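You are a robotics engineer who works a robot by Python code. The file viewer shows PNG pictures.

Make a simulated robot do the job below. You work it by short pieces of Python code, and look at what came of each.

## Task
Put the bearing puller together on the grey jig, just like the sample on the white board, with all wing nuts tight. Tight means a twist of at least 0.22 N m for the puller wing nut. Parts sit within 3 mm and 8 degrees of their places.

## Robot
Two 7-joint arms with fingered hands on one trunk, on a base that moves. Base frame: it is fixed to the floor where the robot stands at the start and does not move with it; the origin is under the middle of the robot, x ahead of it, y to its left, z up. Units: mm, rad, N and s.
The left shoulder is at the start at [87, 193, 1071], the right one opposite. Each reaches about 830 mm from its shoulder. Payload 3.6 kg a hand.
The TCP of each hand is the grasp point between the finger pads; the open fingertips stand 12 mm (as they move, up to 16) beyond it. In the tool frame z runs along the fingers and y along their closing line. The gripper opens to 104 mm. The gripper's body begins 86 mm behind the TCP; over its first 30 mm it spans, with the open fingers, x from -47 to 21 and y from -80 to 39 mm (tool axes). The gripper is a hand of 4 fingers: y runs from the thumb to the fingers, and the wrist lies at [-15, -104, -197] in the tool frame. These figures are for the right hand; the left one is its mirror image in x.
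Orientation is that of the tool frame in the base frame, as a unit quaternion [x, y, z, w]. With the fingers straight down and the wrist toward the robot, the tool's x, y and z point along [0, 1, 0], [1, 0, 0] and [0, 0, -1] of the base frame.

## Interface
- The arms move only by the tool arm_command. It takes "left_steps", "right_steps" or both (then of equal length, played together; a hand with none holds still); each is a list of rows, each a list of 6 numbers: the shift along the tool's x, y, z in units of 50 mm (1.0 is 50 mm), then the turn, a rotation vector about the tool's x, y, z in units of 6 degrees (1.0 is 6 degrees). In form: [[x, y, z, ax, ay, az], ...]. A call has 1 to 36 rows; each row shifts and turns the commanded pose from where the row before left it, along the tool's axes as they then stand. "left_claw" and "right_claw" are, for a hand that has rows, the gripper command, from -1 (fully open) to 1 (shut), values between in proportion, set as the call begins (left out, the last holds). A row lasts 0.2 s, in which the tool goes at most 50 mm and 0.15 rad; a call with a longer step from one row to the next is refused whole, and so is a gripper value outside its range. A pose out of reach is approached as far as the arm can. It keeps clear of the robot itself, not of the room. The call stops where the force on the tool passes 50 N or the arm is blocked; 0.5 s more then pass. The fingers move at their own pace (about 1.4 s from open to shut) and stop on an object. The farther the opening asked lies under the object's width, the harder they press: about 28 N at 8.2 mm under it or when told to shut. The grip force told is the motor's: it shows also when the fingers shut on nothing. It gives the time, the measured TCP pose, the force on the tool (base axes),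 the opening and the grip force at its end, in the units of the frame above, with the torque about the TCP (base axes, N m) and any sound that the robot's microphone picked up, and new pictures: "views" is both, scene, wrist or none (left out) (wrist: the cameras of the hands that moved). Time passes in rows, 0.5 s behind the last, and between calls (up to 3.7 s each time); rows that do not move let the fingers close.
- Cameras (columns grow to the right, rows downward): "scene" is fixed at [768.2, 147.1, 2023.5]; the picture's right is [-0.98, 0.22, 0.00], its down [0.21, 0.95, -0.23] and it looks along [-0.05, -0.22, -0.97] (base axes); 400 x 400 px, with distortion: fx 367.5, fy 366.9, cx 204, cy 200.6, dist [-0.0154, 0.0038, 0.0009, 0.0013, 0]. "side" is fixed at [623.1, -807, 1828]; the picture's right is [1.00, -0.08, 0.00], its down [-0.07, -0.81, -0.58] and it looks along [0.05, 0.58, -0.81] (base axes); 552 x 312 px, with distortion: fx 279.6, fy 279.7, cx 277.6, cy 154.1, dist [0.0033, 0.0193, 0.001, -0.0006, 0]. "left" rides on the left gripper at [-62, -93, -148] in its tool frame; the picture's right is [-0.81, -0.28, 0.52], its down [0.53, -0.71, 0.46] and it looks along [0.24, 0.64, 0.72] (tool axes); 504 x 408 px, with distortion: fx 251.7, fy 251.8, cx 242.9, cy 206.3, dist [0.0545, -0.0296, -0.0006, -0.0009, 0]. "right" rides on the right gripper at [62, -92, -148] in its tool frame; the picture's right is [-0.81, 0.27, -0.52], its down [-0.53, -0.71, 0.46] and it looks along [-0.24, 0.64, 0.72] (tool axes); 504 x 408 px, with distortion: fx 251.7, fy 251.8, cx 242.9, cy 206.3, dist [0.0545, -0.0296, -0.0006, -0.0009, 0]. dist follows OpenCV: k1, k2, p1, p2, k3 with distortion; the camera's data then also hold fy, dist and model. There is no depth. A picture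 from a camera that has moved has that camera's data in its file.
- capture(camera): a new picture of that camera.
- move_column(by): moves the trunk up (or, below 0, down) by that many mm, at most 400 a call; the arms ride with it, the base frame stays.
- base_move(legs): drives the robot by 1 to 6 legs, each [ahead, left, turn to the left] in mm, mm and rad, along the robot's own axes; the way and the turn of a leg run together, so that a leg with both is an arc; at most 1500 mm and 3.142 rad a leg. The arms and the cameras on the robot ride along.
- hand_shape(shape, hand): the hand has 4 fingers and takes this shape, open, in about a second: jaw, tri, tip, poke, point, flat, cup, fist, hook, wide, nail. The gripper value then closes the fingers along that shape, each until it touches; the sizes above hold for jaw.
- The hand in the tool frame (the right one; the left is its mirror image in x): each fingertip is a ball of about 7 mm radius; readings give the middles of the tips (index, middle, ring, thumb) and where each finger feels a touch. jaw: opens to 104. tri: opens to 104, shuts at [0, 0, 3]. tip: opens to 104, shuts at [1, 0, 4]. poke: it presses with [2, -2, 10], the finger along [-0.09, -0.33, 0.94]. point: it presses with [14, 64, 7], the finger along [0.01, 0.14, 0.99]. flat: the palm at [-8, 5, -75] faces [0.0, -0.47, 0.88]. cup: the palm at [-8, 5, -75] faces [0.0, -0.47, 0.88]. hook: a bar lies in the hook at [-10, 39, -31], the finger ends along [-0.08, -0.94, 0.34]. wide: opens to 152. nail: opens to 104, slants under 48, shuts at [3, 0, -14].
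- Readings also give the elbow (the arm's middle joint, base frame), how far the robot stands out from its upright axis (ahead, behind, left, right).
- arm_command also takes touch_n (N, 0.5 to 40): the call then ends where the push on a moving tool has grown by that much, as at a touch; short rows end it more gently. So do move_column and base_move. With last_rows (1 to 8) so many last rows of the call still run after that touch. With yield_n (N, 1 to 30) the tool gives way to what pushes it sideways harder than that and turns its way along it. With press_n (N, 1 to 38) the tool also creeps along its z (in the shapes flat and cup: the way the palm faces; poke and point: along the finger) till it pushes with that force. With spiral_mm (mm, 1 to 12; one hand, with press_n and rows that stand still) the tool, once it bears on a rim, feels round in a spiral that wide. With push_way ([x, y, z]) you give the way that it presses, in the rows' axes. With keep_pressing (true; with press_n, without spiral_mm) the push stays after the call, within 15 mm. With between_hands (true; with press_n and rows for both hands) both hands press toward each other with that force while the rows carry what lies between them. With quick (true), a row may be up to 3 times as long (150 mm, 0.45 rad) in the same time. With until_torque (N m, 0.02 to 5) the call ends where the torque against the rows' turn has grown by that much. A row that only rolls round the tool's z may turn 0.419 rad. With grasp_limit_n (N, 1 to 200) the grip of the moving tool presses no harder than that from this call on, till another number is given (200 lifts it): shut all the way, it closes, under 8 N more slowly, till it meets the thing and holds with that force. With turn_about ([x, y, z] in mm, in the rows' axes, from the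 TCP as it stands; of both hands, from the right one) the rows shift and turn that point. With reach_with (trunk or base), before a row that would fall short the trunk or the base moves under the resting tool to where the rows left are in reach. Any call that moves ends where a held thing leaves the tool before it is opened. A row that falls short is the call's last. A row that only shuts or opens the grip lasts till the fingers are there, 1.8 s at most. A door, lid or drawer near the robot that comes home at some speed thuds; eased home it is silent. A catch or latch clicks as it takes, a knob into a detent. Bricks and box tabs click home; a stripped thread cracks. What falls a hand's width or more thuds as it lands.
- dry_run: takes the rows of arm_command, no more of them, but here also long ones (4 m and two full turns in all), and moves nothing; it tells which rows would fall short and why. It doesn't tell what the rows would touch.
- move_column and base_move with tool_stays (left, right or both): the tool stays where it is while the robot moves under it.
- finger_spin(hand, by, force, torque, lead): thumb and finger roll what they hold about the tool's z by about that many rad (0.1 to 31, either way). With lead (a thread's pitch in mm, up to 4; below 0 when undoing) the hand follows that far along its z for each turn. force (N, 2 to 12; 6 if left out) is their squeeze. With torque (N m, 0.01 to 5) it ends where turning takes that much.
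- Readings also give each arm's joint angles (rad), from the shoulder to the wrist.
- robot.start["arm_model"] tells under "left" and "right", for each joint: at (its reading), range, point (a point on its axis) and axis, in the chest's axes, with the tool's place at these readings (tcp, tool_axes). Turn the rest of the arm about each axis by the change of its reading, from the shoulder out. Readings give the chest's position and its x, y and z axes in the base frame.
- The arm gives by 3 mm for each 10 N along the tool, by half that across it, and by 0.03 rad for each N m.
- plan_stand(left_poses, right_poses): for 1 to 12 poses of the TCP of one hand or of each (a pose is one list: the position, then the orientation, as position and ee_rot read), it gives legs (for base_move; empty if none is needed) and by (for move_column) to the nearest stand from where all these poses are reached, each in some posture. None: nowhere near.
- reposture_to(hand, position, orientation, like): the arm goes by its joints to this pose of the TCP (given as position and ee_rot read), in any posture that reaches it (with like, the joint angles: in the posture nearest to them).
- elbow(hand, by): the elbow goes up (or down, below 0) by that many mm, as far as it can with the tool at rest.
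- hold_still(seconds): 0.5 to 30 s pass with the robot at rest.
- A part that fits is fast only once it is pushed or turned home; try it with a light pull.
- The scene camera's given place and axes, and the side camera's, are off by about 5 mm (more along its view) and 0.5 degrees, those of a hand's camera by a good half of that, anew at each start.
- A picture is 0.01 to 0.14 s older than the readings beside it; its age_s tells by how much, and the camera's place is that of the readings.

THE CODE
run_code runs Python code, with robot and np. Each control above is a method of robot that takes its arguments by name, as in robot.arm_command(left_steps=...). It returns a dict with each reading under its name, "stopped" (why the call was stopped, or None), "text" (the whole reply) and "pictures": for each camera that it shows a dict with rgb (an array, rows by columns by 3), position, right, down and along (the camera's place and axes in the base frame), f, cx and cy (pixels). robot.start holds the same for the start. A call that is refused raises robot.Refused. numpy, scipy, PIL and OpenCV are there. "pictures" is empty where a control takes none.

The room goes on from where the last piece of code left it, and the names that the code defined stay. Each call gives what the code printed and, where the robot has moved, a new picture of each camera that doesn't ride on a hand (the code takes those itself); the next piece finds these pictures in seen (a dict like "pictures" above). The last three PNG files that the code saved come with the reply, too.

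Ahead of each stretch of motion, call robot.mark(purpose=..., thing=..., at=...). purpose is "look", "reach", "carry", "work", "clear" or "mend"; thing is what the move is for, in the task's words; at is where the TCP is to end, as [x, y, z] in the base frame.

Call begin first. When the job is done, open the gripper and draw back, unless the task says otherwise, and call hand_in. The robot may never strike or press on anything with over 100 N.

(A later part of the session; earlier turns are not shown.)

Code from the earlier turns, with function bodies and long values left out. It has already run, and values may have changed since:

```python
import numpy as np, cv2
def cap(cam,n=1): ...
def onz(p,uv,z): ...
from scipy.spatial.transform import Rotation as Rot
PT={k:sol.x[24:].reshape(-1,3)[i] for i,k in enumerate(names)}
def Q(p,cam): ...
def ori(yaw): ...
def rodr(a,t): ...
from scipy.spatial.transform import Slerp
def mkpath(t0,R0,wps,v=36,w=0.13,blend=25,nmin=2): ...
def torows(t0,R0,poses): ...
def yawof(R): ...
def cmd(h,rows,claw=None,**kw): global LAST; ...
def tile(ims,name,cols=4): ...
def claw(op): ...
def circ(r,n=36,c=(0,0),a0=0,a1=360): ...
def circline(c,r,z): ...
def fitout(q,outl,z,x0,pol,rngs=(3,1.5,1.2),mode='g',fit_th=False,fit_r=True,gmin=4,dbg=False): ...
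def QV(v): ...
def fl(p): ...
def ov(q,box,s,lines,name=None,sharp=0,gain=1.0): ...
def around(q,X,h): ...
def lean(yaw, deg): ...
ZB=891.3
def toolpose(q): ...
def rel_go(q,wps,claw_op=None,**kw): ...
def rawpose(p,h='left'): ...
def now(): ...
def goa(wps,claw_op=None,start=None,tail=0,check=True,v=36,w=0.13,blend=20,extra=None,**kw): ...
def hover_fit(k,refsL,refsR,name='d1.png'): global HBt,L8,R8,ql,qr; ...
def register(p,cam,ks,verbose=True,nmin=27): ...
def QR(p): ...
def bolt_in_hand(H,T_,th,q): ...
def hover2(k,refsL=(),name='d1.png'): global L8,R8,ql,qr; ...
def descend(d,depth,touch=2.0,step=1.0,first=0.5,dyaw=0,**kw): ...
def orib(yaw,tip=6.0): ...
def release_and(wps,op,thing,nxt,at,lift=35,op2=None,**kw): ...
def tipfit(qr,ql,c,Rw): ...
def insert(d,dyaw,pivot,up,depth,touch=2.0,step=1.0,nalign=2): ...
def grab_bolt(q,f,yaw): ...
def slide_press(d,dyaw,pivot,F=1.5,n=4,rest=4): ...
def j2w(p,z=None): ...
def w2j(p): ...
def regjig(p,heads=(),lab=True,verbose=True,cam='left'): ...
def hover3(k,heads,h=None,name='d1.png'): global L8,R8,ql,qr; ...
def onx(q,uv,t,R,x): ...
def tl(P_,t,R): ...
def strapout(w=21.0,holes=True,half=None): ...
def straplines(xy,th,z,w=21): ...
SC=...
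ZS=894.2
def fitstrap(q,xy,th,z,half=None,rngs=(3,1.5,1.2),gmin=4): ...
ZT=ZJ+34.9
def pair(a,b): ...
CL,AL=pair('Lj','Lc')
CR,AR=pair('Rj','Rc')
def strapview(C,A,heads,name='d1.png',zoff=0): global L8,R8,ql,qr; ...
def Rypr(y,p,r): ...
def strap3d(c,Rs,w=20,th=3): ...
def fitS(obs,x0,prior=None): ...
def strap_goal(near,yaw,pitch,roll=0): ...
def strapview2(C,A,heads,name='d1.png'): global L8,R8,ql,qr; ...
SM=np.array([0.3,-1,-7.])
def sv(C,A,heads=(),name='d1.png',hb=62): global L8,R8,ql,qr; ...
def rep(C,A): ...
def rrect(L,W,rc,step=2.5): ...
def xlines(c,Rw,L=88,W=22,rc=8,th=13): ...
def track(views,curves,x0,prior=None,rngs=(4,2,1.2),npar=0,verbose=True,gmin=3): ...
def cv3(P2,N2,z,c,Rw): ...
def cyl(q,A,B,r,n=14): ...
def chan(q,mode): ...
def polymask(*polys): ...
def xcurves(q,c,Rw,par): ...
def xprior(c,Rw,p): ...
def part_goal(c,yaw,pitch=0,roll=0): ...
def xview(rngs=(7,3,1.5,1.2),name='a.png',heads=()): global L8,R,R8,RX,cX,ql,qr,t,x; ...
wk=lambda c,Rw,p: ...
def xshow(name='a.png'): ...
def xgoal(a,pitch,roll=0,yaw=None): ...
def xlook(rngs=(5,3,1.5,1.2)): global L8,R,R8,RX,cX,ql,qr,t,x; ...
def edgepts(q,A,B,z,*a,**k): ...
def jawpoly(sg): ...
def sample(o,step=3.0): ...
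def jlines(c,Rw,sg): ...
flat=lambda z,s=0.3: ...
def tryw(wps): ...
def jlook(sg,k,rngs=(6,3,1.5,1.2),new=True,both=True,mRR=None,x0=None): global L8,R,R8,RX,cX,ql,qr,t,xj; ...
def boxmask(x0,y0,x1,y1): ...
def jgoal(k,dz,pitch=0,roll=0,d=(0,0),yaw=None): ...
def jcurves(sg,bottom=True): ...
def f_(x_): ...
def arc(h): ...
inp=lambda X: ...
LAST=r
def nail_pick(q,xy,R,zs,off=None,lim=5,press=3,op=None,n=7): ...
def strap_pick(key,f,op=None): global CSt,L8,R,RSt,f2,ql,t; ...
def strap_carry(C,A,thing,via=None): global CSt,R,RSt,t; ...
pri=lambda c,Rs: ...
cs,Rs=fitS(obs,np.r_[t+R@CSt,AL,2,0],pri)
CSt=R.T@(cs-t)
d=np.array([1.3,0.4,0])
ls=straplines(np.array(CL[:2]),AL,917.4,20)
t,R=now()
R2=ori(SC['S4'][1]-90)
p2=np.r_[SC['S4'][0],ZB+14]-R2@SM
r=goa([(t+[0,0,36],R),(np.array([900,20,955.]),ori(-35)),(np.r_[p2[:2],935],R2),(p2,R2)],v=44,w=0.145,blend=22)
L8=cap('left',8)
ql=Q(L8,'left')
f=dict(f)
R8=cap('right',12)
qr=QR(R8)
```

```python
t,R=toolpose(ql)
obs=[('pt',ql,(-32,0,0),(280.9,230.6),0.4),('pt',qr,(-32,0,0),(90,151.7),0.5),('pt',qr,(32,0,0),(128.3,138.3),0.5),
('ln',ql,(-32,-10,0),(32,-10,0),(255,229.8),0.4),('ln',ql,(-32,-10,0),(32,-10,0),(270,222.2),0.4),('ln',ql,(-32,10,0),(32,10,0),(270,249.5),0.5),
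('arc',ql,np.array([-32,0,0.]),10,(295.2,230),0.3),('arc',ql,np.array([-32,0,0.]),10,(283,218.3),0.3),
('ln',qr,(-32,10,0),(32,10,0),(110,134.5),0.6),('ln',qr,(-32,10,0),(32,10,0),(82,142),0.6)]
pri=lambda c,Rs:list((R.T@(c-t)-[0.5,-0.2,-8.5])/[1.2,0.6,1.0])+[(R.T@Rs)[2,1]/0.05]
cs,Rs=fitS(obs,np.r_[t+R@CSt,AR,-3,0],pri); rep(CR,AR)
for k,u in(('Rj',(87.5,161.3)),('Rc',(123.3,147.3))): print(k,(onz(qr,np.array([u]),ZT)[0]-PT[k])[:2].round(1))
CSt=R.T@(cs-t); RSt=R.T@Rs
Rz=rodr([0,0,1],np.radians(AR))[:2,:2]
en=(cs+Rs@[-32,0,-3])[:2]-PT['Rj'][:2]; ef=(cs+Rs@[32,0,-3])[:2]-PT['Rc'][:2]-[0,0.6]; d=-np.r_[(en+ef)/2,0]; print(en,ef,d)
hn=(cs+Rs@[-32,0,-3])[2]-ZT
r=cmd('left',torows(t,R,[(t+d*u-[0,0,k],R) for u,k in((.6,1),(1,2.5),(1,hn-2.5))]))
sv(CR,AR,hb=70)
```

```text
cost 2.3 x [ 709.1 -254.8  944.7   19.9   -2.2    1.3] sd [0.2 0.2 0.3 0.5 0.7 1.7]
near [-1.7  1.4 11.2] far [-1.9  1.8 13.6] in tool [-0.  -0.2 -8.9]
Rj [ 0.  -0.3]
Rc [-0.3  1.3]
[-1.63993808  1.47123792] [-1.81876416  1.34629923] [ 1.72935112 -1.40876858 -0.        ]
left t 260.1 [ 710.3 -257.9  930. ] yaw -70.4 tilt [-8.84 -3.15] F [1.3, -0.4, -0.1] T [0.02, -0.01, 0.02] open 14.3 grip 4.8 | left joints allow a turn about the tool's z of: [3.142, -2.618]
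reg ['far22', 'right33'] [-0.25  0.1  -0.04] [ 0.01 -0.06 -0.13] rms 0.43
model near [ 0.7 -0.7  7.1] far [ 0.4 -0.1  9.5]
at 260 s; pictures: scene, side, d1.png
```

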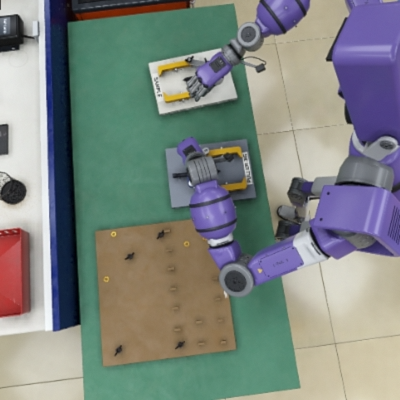

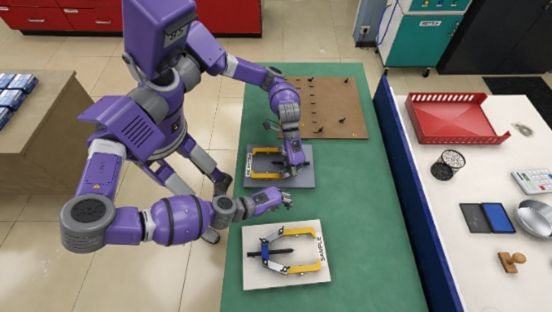

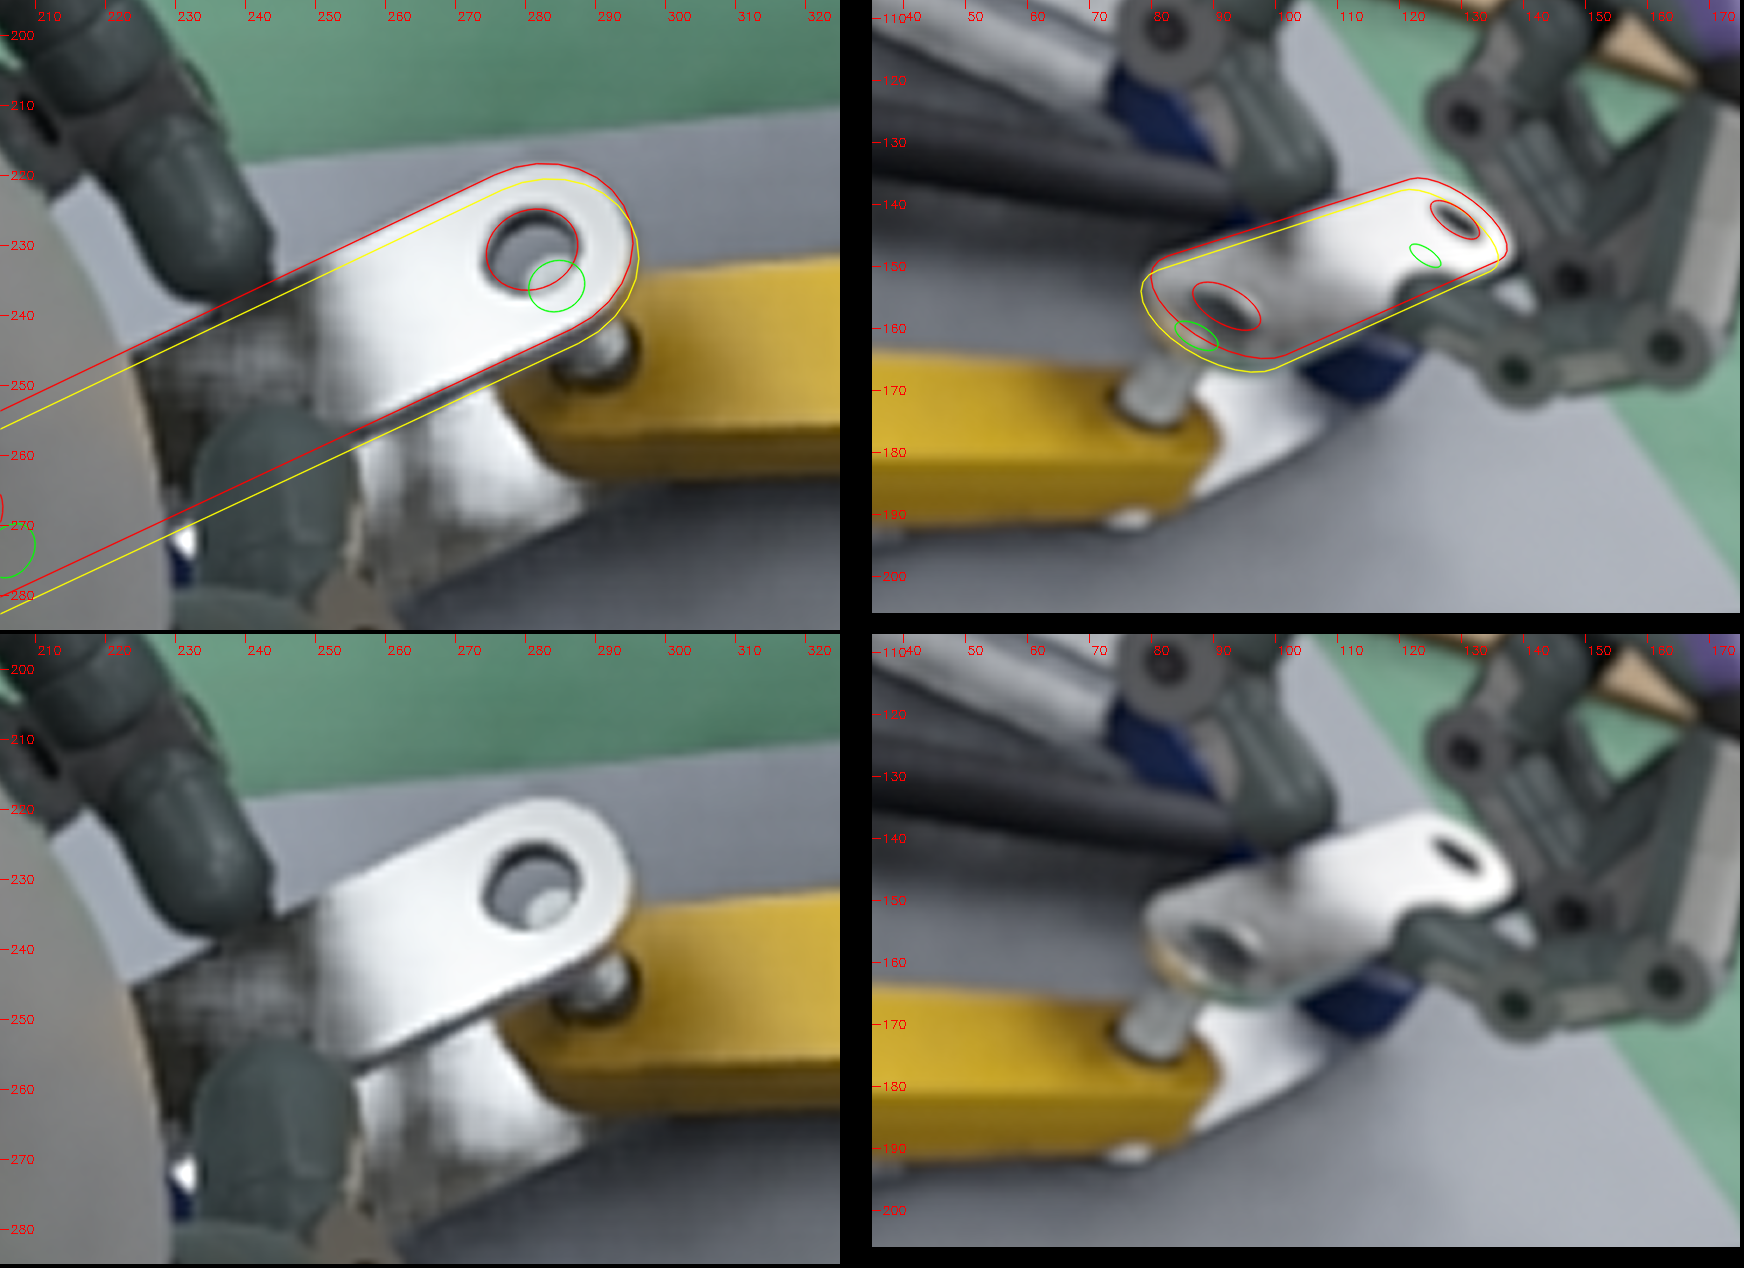

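```python
t,R=toolpose(ql); d=np.array([-0.5,0.6,0])
r=cmd('left',torows(t,R,[(t+d-[0,0,k],R) for k in (1,2.8,4.6,6.5,8.5,11,13.5,16)]),touch_n=2.5); print(r.get('left_touch'))
sv(CR,AR,hb=70)
```

```text
left t 262.2 [ 709.6 -257.9  913.6] yaw -70.4 tilt [-8.84 -3.15] F [0.1, -0.3, -1.1] T [-0.05, 0.0, 0.01] open 14.3 grip 4.8 | left joints allow a turn about the tool's z of: [3.142, -2.618]
[[1.4, 10.1, -8.3], None, None, [1.3, -9.5, -6.6]]
reg ['far15', 'right31'] [-0.31  0.02 -0.08] [-0.02 -0.01 -0.02] rms 0.3
model near [  0.3  -1.  -10.6] far [ 0.1 -0.6 -8.2]
at 262 s; pictures: scene, side, d1.png
```

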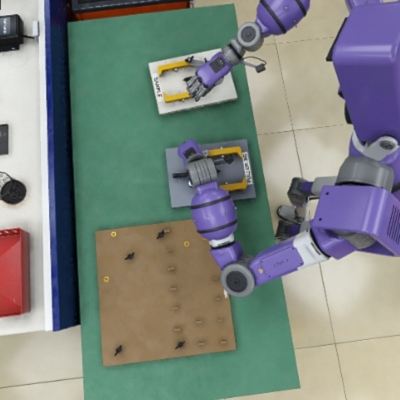

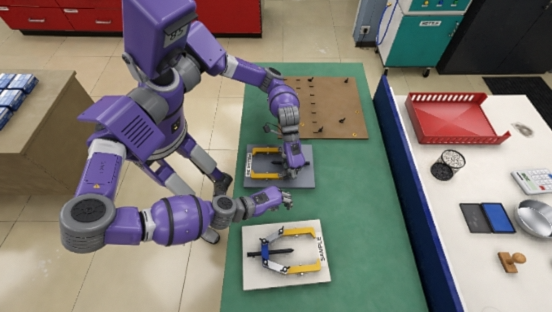

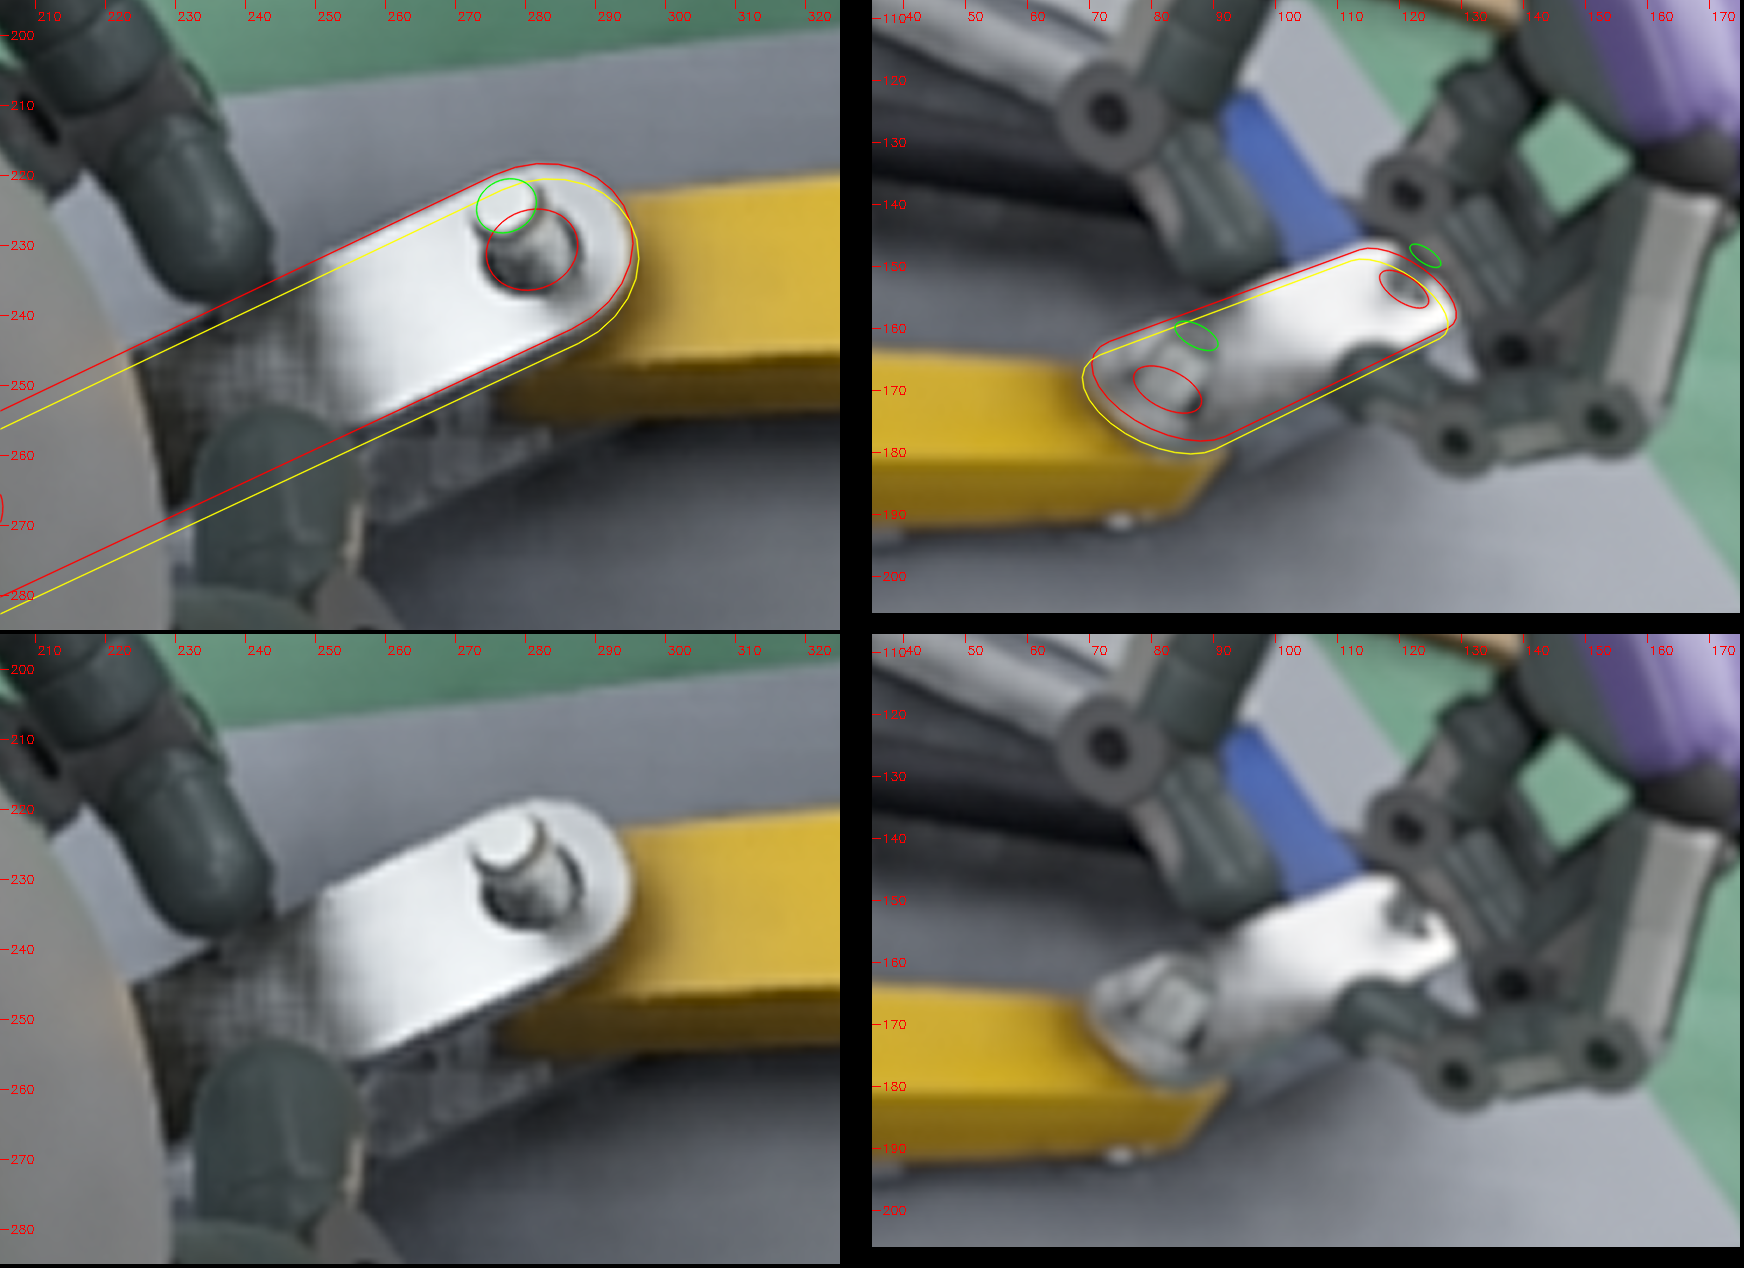

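```python
t,R=now(); robot.mark(purpose='clear',thing='upper right strap',at=fl(t+[0,0,35]))
r=cmd('left',torows(t,R,[(t+[0,0.7,-1.0],R)]*3),claw=claw(24))
WM=np.array([-2.4,-0.6,-7.]); ZW=ZB+1.5
def washer_go(key,yaw,lift=36,op=20,via=None):
    global L8,ql,fw,t,R,R8,qr
    t,R=now(); R2=ori(yaw); p2=np.r_[PT[key][:2],ZB+13]-R2@WM
    robot.mark(purpose='reach',thing='washer',at=fl(p2-[0,0,13]))
    r=goa([(t+[0,0,lift],R)]+(via or [])+[(np.r_[p2[:2],max(t[2]+lift-15,935)],R2),(p2,R2)],op,v=44,w=0.145,blend=22)
    L8=cap('left',8); ql=Q(L8,'left'); t,R=toolpose(ql)
    fw=fitout(ql,circ(8),ZW,PT[key][:2],-1,rngs=(4.5,2,1.2),mode='y',gmin=2); fi=fitout(ql,circ(4.3),ZW,fw['xy'],1,rngs=(1.5,1.2),mode='y',gmin=2); print(fw,fi,(R.T@(np.r_[fw['xy'],ZW]-t)).round(1))
    R8=cap('right',12); qr=QR(R8)
    tile([ov(ql,(205,215,295,305),9,[(circline(fw['xy'],8,ZW),0),(circline(fw['xy'],4.3,ZW),0)],gain=1.1),ov(qr,(0,55,150,200),5.6,[],sharp=.7,gain=1.1)],'a.png',2)
washer_go('W2',-75,op=None)
```

```text
left t 263.3 [ 710.1 -256.4  913.1] yaw -70.4 tilt [-8.84 -3.15] F [0.1, -0.6, -0.5] T [0.01, 0.01, 0.01] open 23.3 grip 0.0 | left joints allow a turn about the tool's z of: [3.142, -2.618]
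left t 265.8 [805.3   2.3 894.7] yaw -75.2 tilt [0. 0.] F [0.9, -0.1, -0.2] T [-0.03, -0.01, 0.01] open 23.4 grip 0.0 | left joints allow a turn about the tool's z of: [2.793, -2.967]
{'xy': array([8.02671170e+02, 7.35744569e-01]), 'th': np.float64(0.0), 'dr': np.float64(-0.3266416691247332), 'rms': 0.053757618488616696, 'n': 28} {'xy': array([8.02676596e+02, 5.05506073e-01]), 'th': np.float64(0.0), 'dr': np.float64(0.07165367198468038), 'rms': 0.08808218860143126, 'n': 36} [-2.9 -0.5  2.6]
at 266 s; pictures: scene, side, a.png
```

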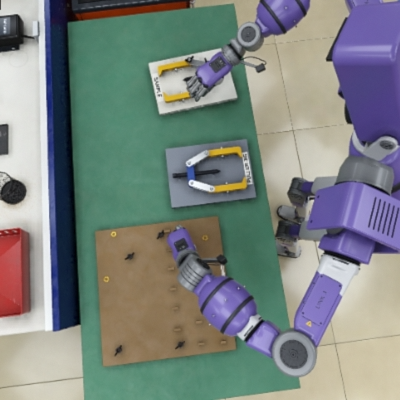

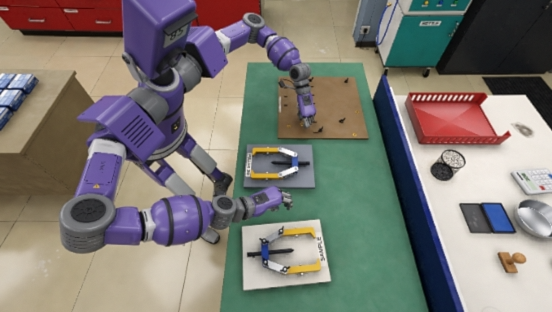

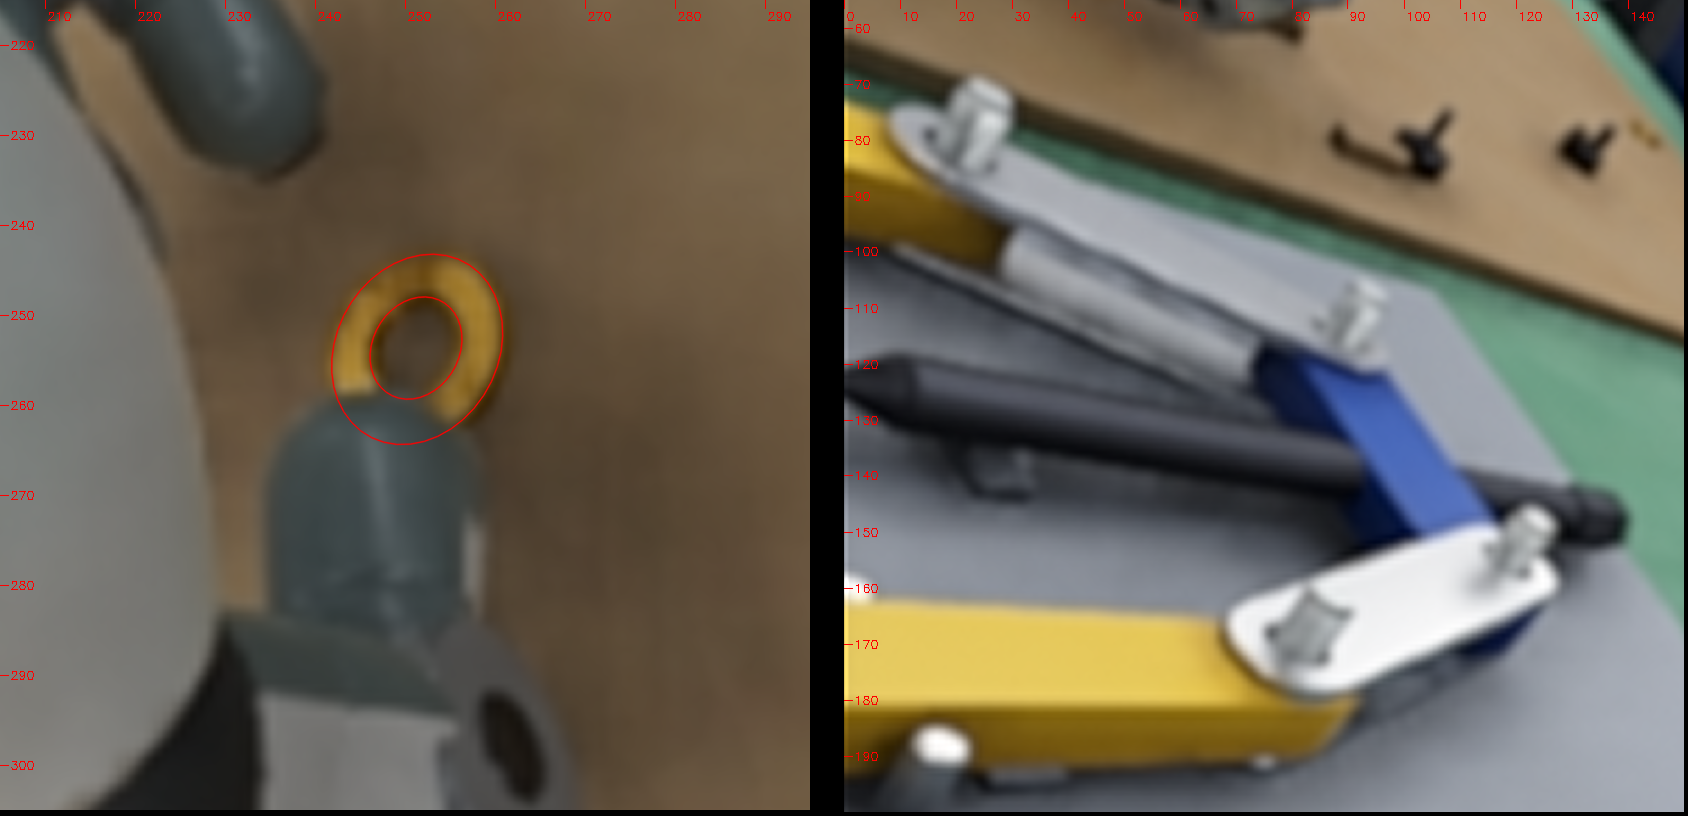

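```python
def washer_pick(lim=5):
    global L8,ql,t,R,WC
    t,R=toolpose(ql); R2=ori(yawof(R))
    r=nail_pick(ql,fw['xy'],R2,ZB,off=WM,lim=lim); print(r.get('left_touch'))
    L8=cap('left',6); ql=Q(L8,'left'); t,R=toolpose(ql); return r
r=washer_pick()
a=ov(ql,(215,215,275,275),14,[],gain=1.3,sharp=.4)
robot.mark(purpose='carry',thing='washer',at=fl(np.r_[PT['Rc'][:2],913]))
t,R=now(); r=cmd('left',torows(t,R,[(t+[0,0,k],R) for k in (6,14,22)])); print(r['left_fingertips'],r.get('left_touch'))
L8=cap('left',8); ql=Q(L8,'left')
tile([a,ov(ql,(215,215,275,275),14,[],gain=1.3,sharp=.4)],'a.png',2)
```

```text
left t 266.7 [8.050e+02 3.000e-01 8.863e+02] yaw -75.2 tilt [0. 0.] F [-0.6, -0.3, 0.3] T [-0.02, 0.02, -0.03] open 23.4 grip 0.0 | left joints allow a turn about the tool's z of: [2.793, -2.967]
left t 268.6 [ 8.059e+02 -2.000e-01  8.825e+02] yaw -75.2 tilt [0. 0.] F [-1.1, -0.8, 2.2] T [-0.08, 0.01, 0.01] open 24.8 grip 0.1 | left joints allow a turn about the tool's z of: [2.793, -2.967]
[0.2, -0.2, 1.6] [[-2.5, 19.2, -14.1], [9.6, -2.9, -47.8], [24.4, -6.6, -56.3], [-2.5, -20.3, -15.5]] tips over surface [6.2 7.7]
left t 270.1 [ 8.061e+02 -3.000e-01  8.827e+02] yaw -75.2 tilt [0. 0.] F [0.6, 0.9, 4.8] T [-0.02, 0.01, 0.02] open 9.6 grip 4.8 | left joints allow a turn about the tool's z of: [2.793, -2.967]
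[0.02, -0.36, 3.75] [[-4.0, 10.9, -14.2], [7.5, -3.0, -51.1], [25.8, -6.6, -58.3], [-2.6, -13.6, -15.2]]
[[-2.8, 7.2, -6.9], None, None, [-0.6, -9.0, -7.4]]
left t 271.2 [805.1  -1.2 901.6] yaw -75.2 tilt [0. 0.] F [-0.3, -0.9, -0.5] T [-0.02, 0.01, 0.01] open 8.3 grip 3.1 | left joints allow a turn about the tool's z of: [2.793, -2.967]
[[-2.4, 11.0, -13.5], [8.4, -3.8, -54.4], [24.8, -5.7, -61.3], [-2.6, -13.6, -15.2]] [[-1.1, 6.4, -7.0], None, None, [-1.0, -8.7, -7.6]]
at 271 s; pictures: scene, side, a.png
```

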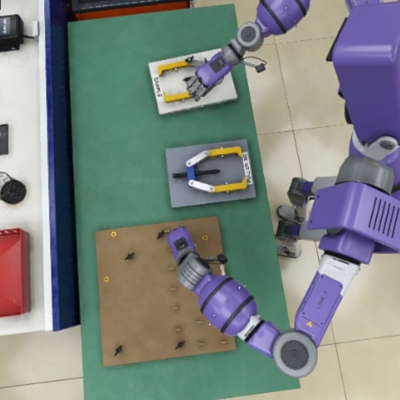

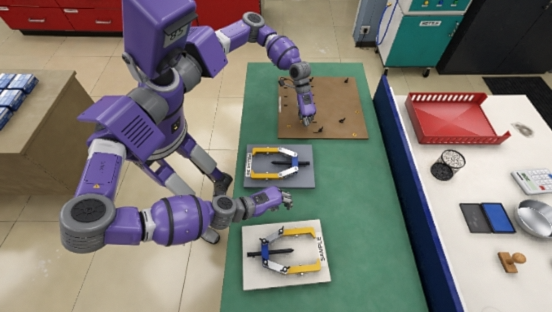

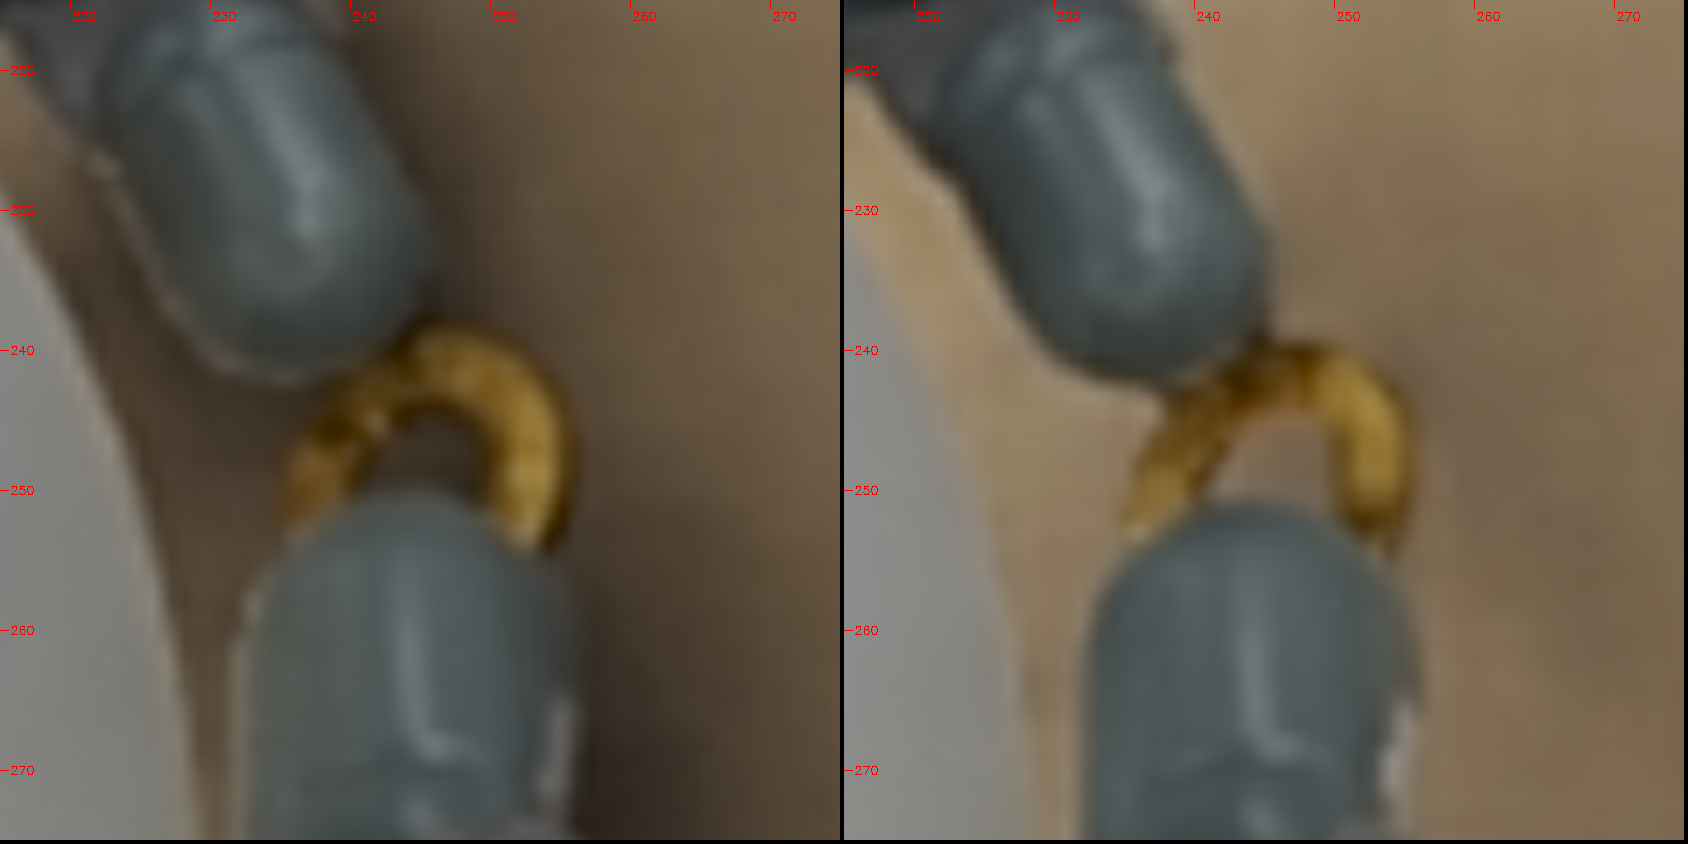

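```python
def wcurves(q,c,Rw,par):
    a=np.arange(28)*np.pi/14; N=np.c_[np.cos(a),np.sin(a)]
    v=Rw.T@(q['position']-c); fo=(N@v[:2])>8; 
    Po=np.c_[N*7.9,np.where(fo,-1.2,0)]@Rw.T+c; Pi=np.c_[N*4.35,np.where(fo,0,-1.0)]@Rw.T+c; O=cv3(N,N,0,c,Rw)[1]
    return [(Po,O,-1,'br',1.0),(Pi,O,1,'br',1.0)]
_chan2=chan
def chan(q,mode):
    f=q['f32']
    if mode=='br': return f[...,0]*0.8+f[...,1]*0.4-f[...,2]*1.2
    return _chan2(q,mode)
mW=polymask([(215,210),(245,210),(247,238),(243,242),(237,244),(225,242)],[(228,280),(230,257),(236,252),(241,249),(248,249),(254,253),(259,262),(259,280)])
def wfit(q,views2=(),pitch0=-10,sig=(1.5,0.5,0.6),verbose=True,c0=None):
    t,R=toolpose(q); tt=[LAST['left_touch'][i] for i in(0,3)]; m=np.mean(tt,0); m=np.array([-2.0,m[1],-8.0]) if c0 is None else c0
    Rw0=R@np.diag([1,-1,-1.])@Rypr(0,pitch0,0); e=Rot.from_matrix(Rw0).as_euler('ZYX',degrees=True)
    pr_=lambda c,Rw,p:list((R.T@(c-t)-m)/sig)+[(R.T@Rw)[2,1]/0.06,(R.T@Rw)[1,0]/0.002,((R.T@Rw)[2,0]-np.sin(np.radians(pitch0)))/0.2]
    x_=track([(q,mW)]+list(views2),wcurves,np.r_[t+R@m,e],prior=pr_,rngs=(2.5,1.5,1.0),gmin=2,verbose=False); c=x_[:3]; Rw=Rypr(*x_[3:])
    if verbose: print('washer in tool',(R.T@(c-t)).round(1),'tilt in hand',np.degrees(np.arcsin((R.T@Rw)[2,:2])).round(1),'world tilt',np.degrees(np.arcsin(Rw[2,:2])).round(1))
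    return c,Rw
wl=lambda c,Rw:[(circline((0,0),8,0)@Rw.T+c,0),(circline((0,0),4.3,0)@Rw.T+c,0)]
cw,Rww=wfit(ql); t,R=toolpose(ql); WC=R.T@(cw-t)
ov(ql,(215,215,275,275),14,wl(cw,Rww),'b.png',gain=1.3,sharp=.4)
TIP={k:np.r_[PT[k][:2],ZT] for k in('Lj','Lc','Rc','Rj')}
def tips_now(qr):
    out={}
    for k in TIP:
        f_=fitout(qr,circ(2.9),ZT,PT[k][:2],-1,rngs=(2,1.5),mode='g',gmin=2,fit_r=False); out[k]=None if f_ is None else (f_['xy']-PT[k][:2]).round(1)
    return out
def washer_carry(k,yaw,ln=10,h=8,via=None,lift=None):
    t,R=now(); Rg=lean(yaw,ln); pg=TIP[k]+[0,0,h]-Rg@WC
    pre=[] if lift is None else [(t+[0,0,6],R),(t+[0,0,15],R)]
    s0=pre[-1][0] if pre else t
    poses=pre+mkpath(s0,R,[(np.r_[t[:2],945],R)]+(via or [])+[(pg+[0,0,13],Rg),(pg,Rg)],v=44,w=0.142,blend=22)
    rows=torows(t,R,poses); x_=robot.dry_run(left_steps=rows); assert 'every row' in x_['text'],x_['text']
    r=cmd('left',rows); print(r['left_fingertips'],r.get('left_touch'))
def wlook(k,new=True,obs=True):
    global L8,R8,ql,qr,t,R,cw,Rww
    if new: L8=cap('left',8); R8=cap('right',14); ql=regjig(L8,()); qr=QR(R8)
    t,R=toolpose(ql); cw,Rww=wfit(ql,c0=WC); print('washer - tip',(cw-TIP[k]).round(1))
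    ls=wl(cw,Rww)+[(circline(TIP[k][:2],2.9,ZT),1)]
    tile([ov(ql,(218,222,278,282),13,ls,gain=1.3,sharp=.4),ov(qr,around(qr,TIP[k]+[0,0,2],24),16,ls,gain=1.2,sharp=.8),ov(ql,(218,222,278,282),13,[],gain=1.3,sharp=.4),ov(qr,around(qr,TIP[k]+[0,0,2],24),16,[],gain=1.2,sharp=.8)],'a.png',2)
washer_carry('Rc',-60); wlook('Rc')
```

```text
washer in tool [-3.3 -1.2 -7.7] tilt in hand [ -7.8 -15.5] world tilt [ 7.8 15.6]
left t 273.4 [ 741.2 -246.9  932.9] yaw -60.1 tilt [-8.34 -5.06] F [-0.3, -0.2, -0.4] T [0.02, -0.01, -0.02] open 8.7 grip 2.8 | left joints allow a turn about the tool's z of: [3.142, -2.618]
[[-4.7, 10.6, -13.2], [7.7, -3.5, -54.8], [24.7, -5.8, -60.8], [-3.4, -13.7, -13.3]] [[-1.6, 6.0, -7.9], None, None, [-1.4, -8.7, -7.0]]
reg ['far17', 'right34'] [ 0.85 -0.29  0.07] [ 0.01  0.02 -0.11] rms 0.33
washer in tool [-3.7 -1.4 -7.2] tilt in hand [ 3.2 -0. ] world tilt [-13.1  -0.2]
washer - tip [-3.  -0.3  9.7]
at 273 s; pictures: scene, side, b.png, a.png
```

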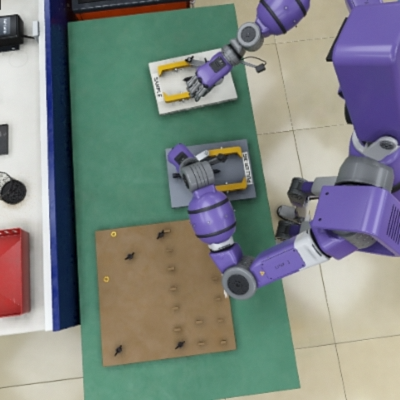

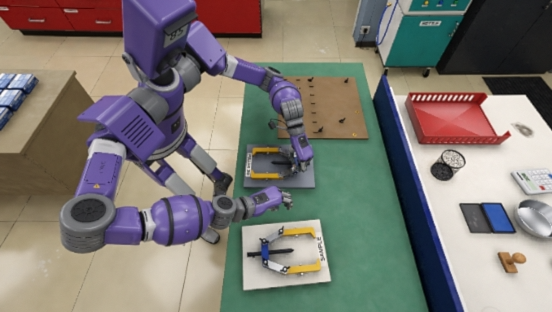

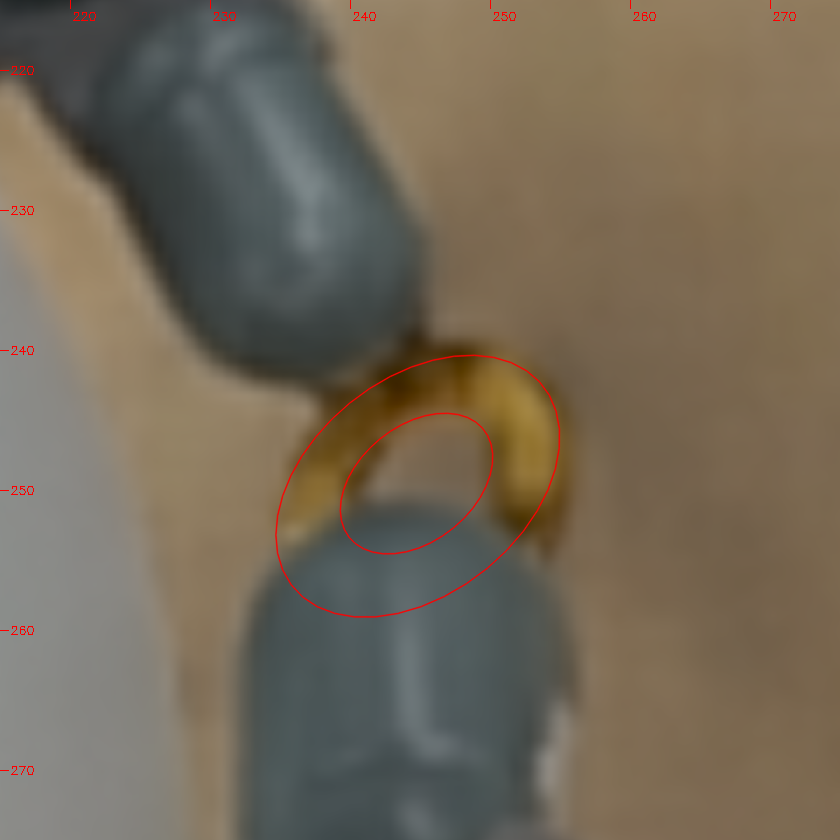

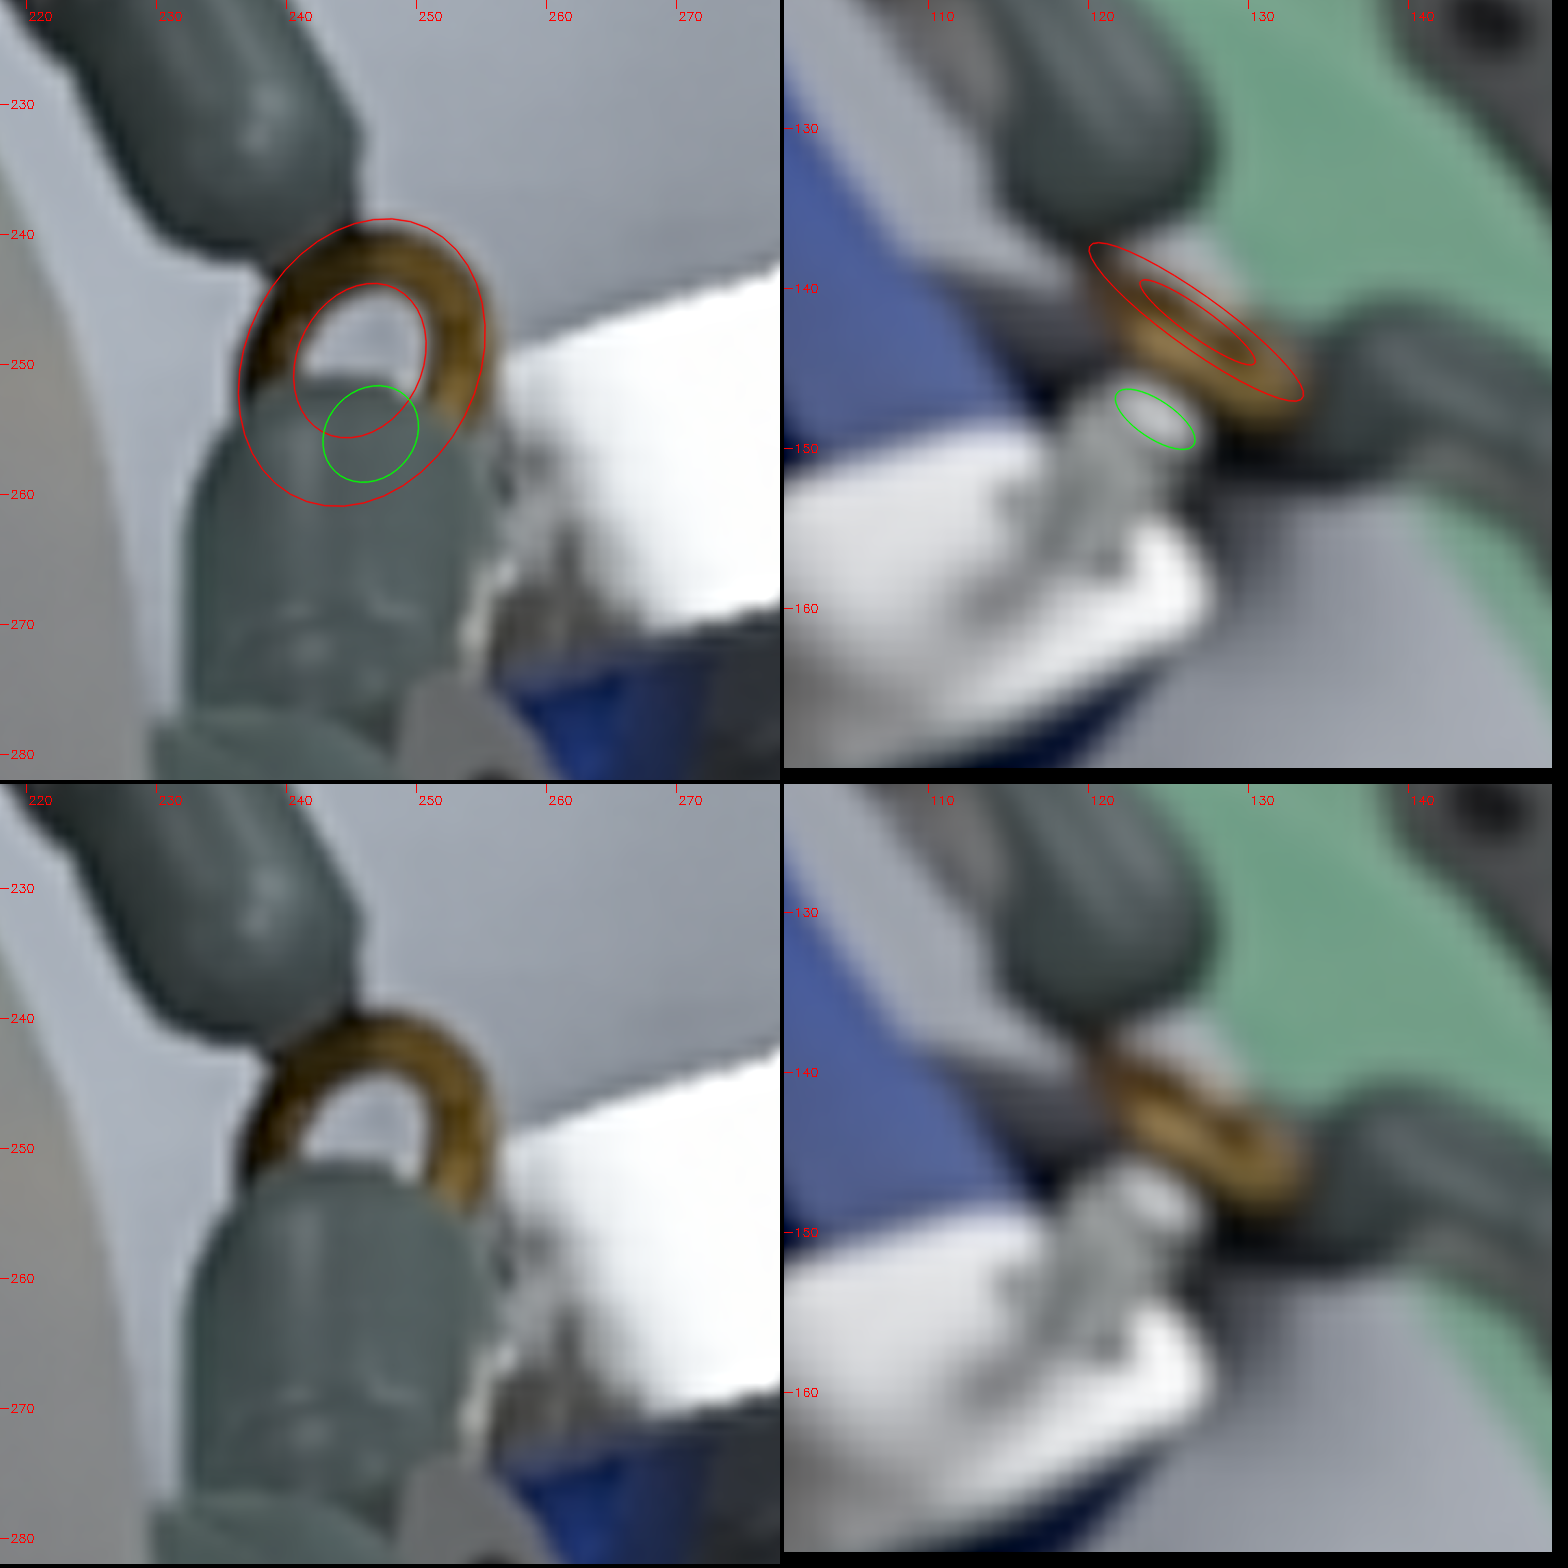

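```python
WC=R.T@(cw-t)
def wmove(k,h,Rn=None,d=(0,0),n=3,**kw):
    Rn=R if Rn is None else Rn; sl=Slerp([0,1],Rot.from_matrix([R,Rn])); c0=t+R@WC; c1=TIP[k]+[d[0],d[1],h]; P=[]
    for i in range(n):
        s=(i+1)/n; u=min(1,1.5*s); Ri=sl(u).as_matrix(); P.append((np.r_[c0[:2]+(c1-c0)[:2]*u,c0[2]+(c1-c0)[2]*s]-Ri@WC,Ri))
    return cmd('left',torows(t,R,P),**kw)
wmove('Rc',4.0,lean(-60,1)); wlook('Rc')
```

```text
left t 274.5 [ 745.2 -244.5  926.9] yaw -60.1 tilt [-1.19 -0.44] F [-0.2, 0.0, 0.0] T [-0.02, 0.04, 0.04] open 8.7 grip 3.4 | left joints allow a turn about the tool's z of: [3.316, -1.047]
reg ['far19', 'right33'] [0.3  0.33 0.05] [-0.05  0.03 -0.01] rms 0.33
washer in tool [-3.4 -1.3 -7.2] tilt in hand [ 2.3 -1.2] world tilt [-3.6  1.5]
washer - tip [1.4 1.4 3.6]
at 274 s; pictures: scene, side, a.png
```

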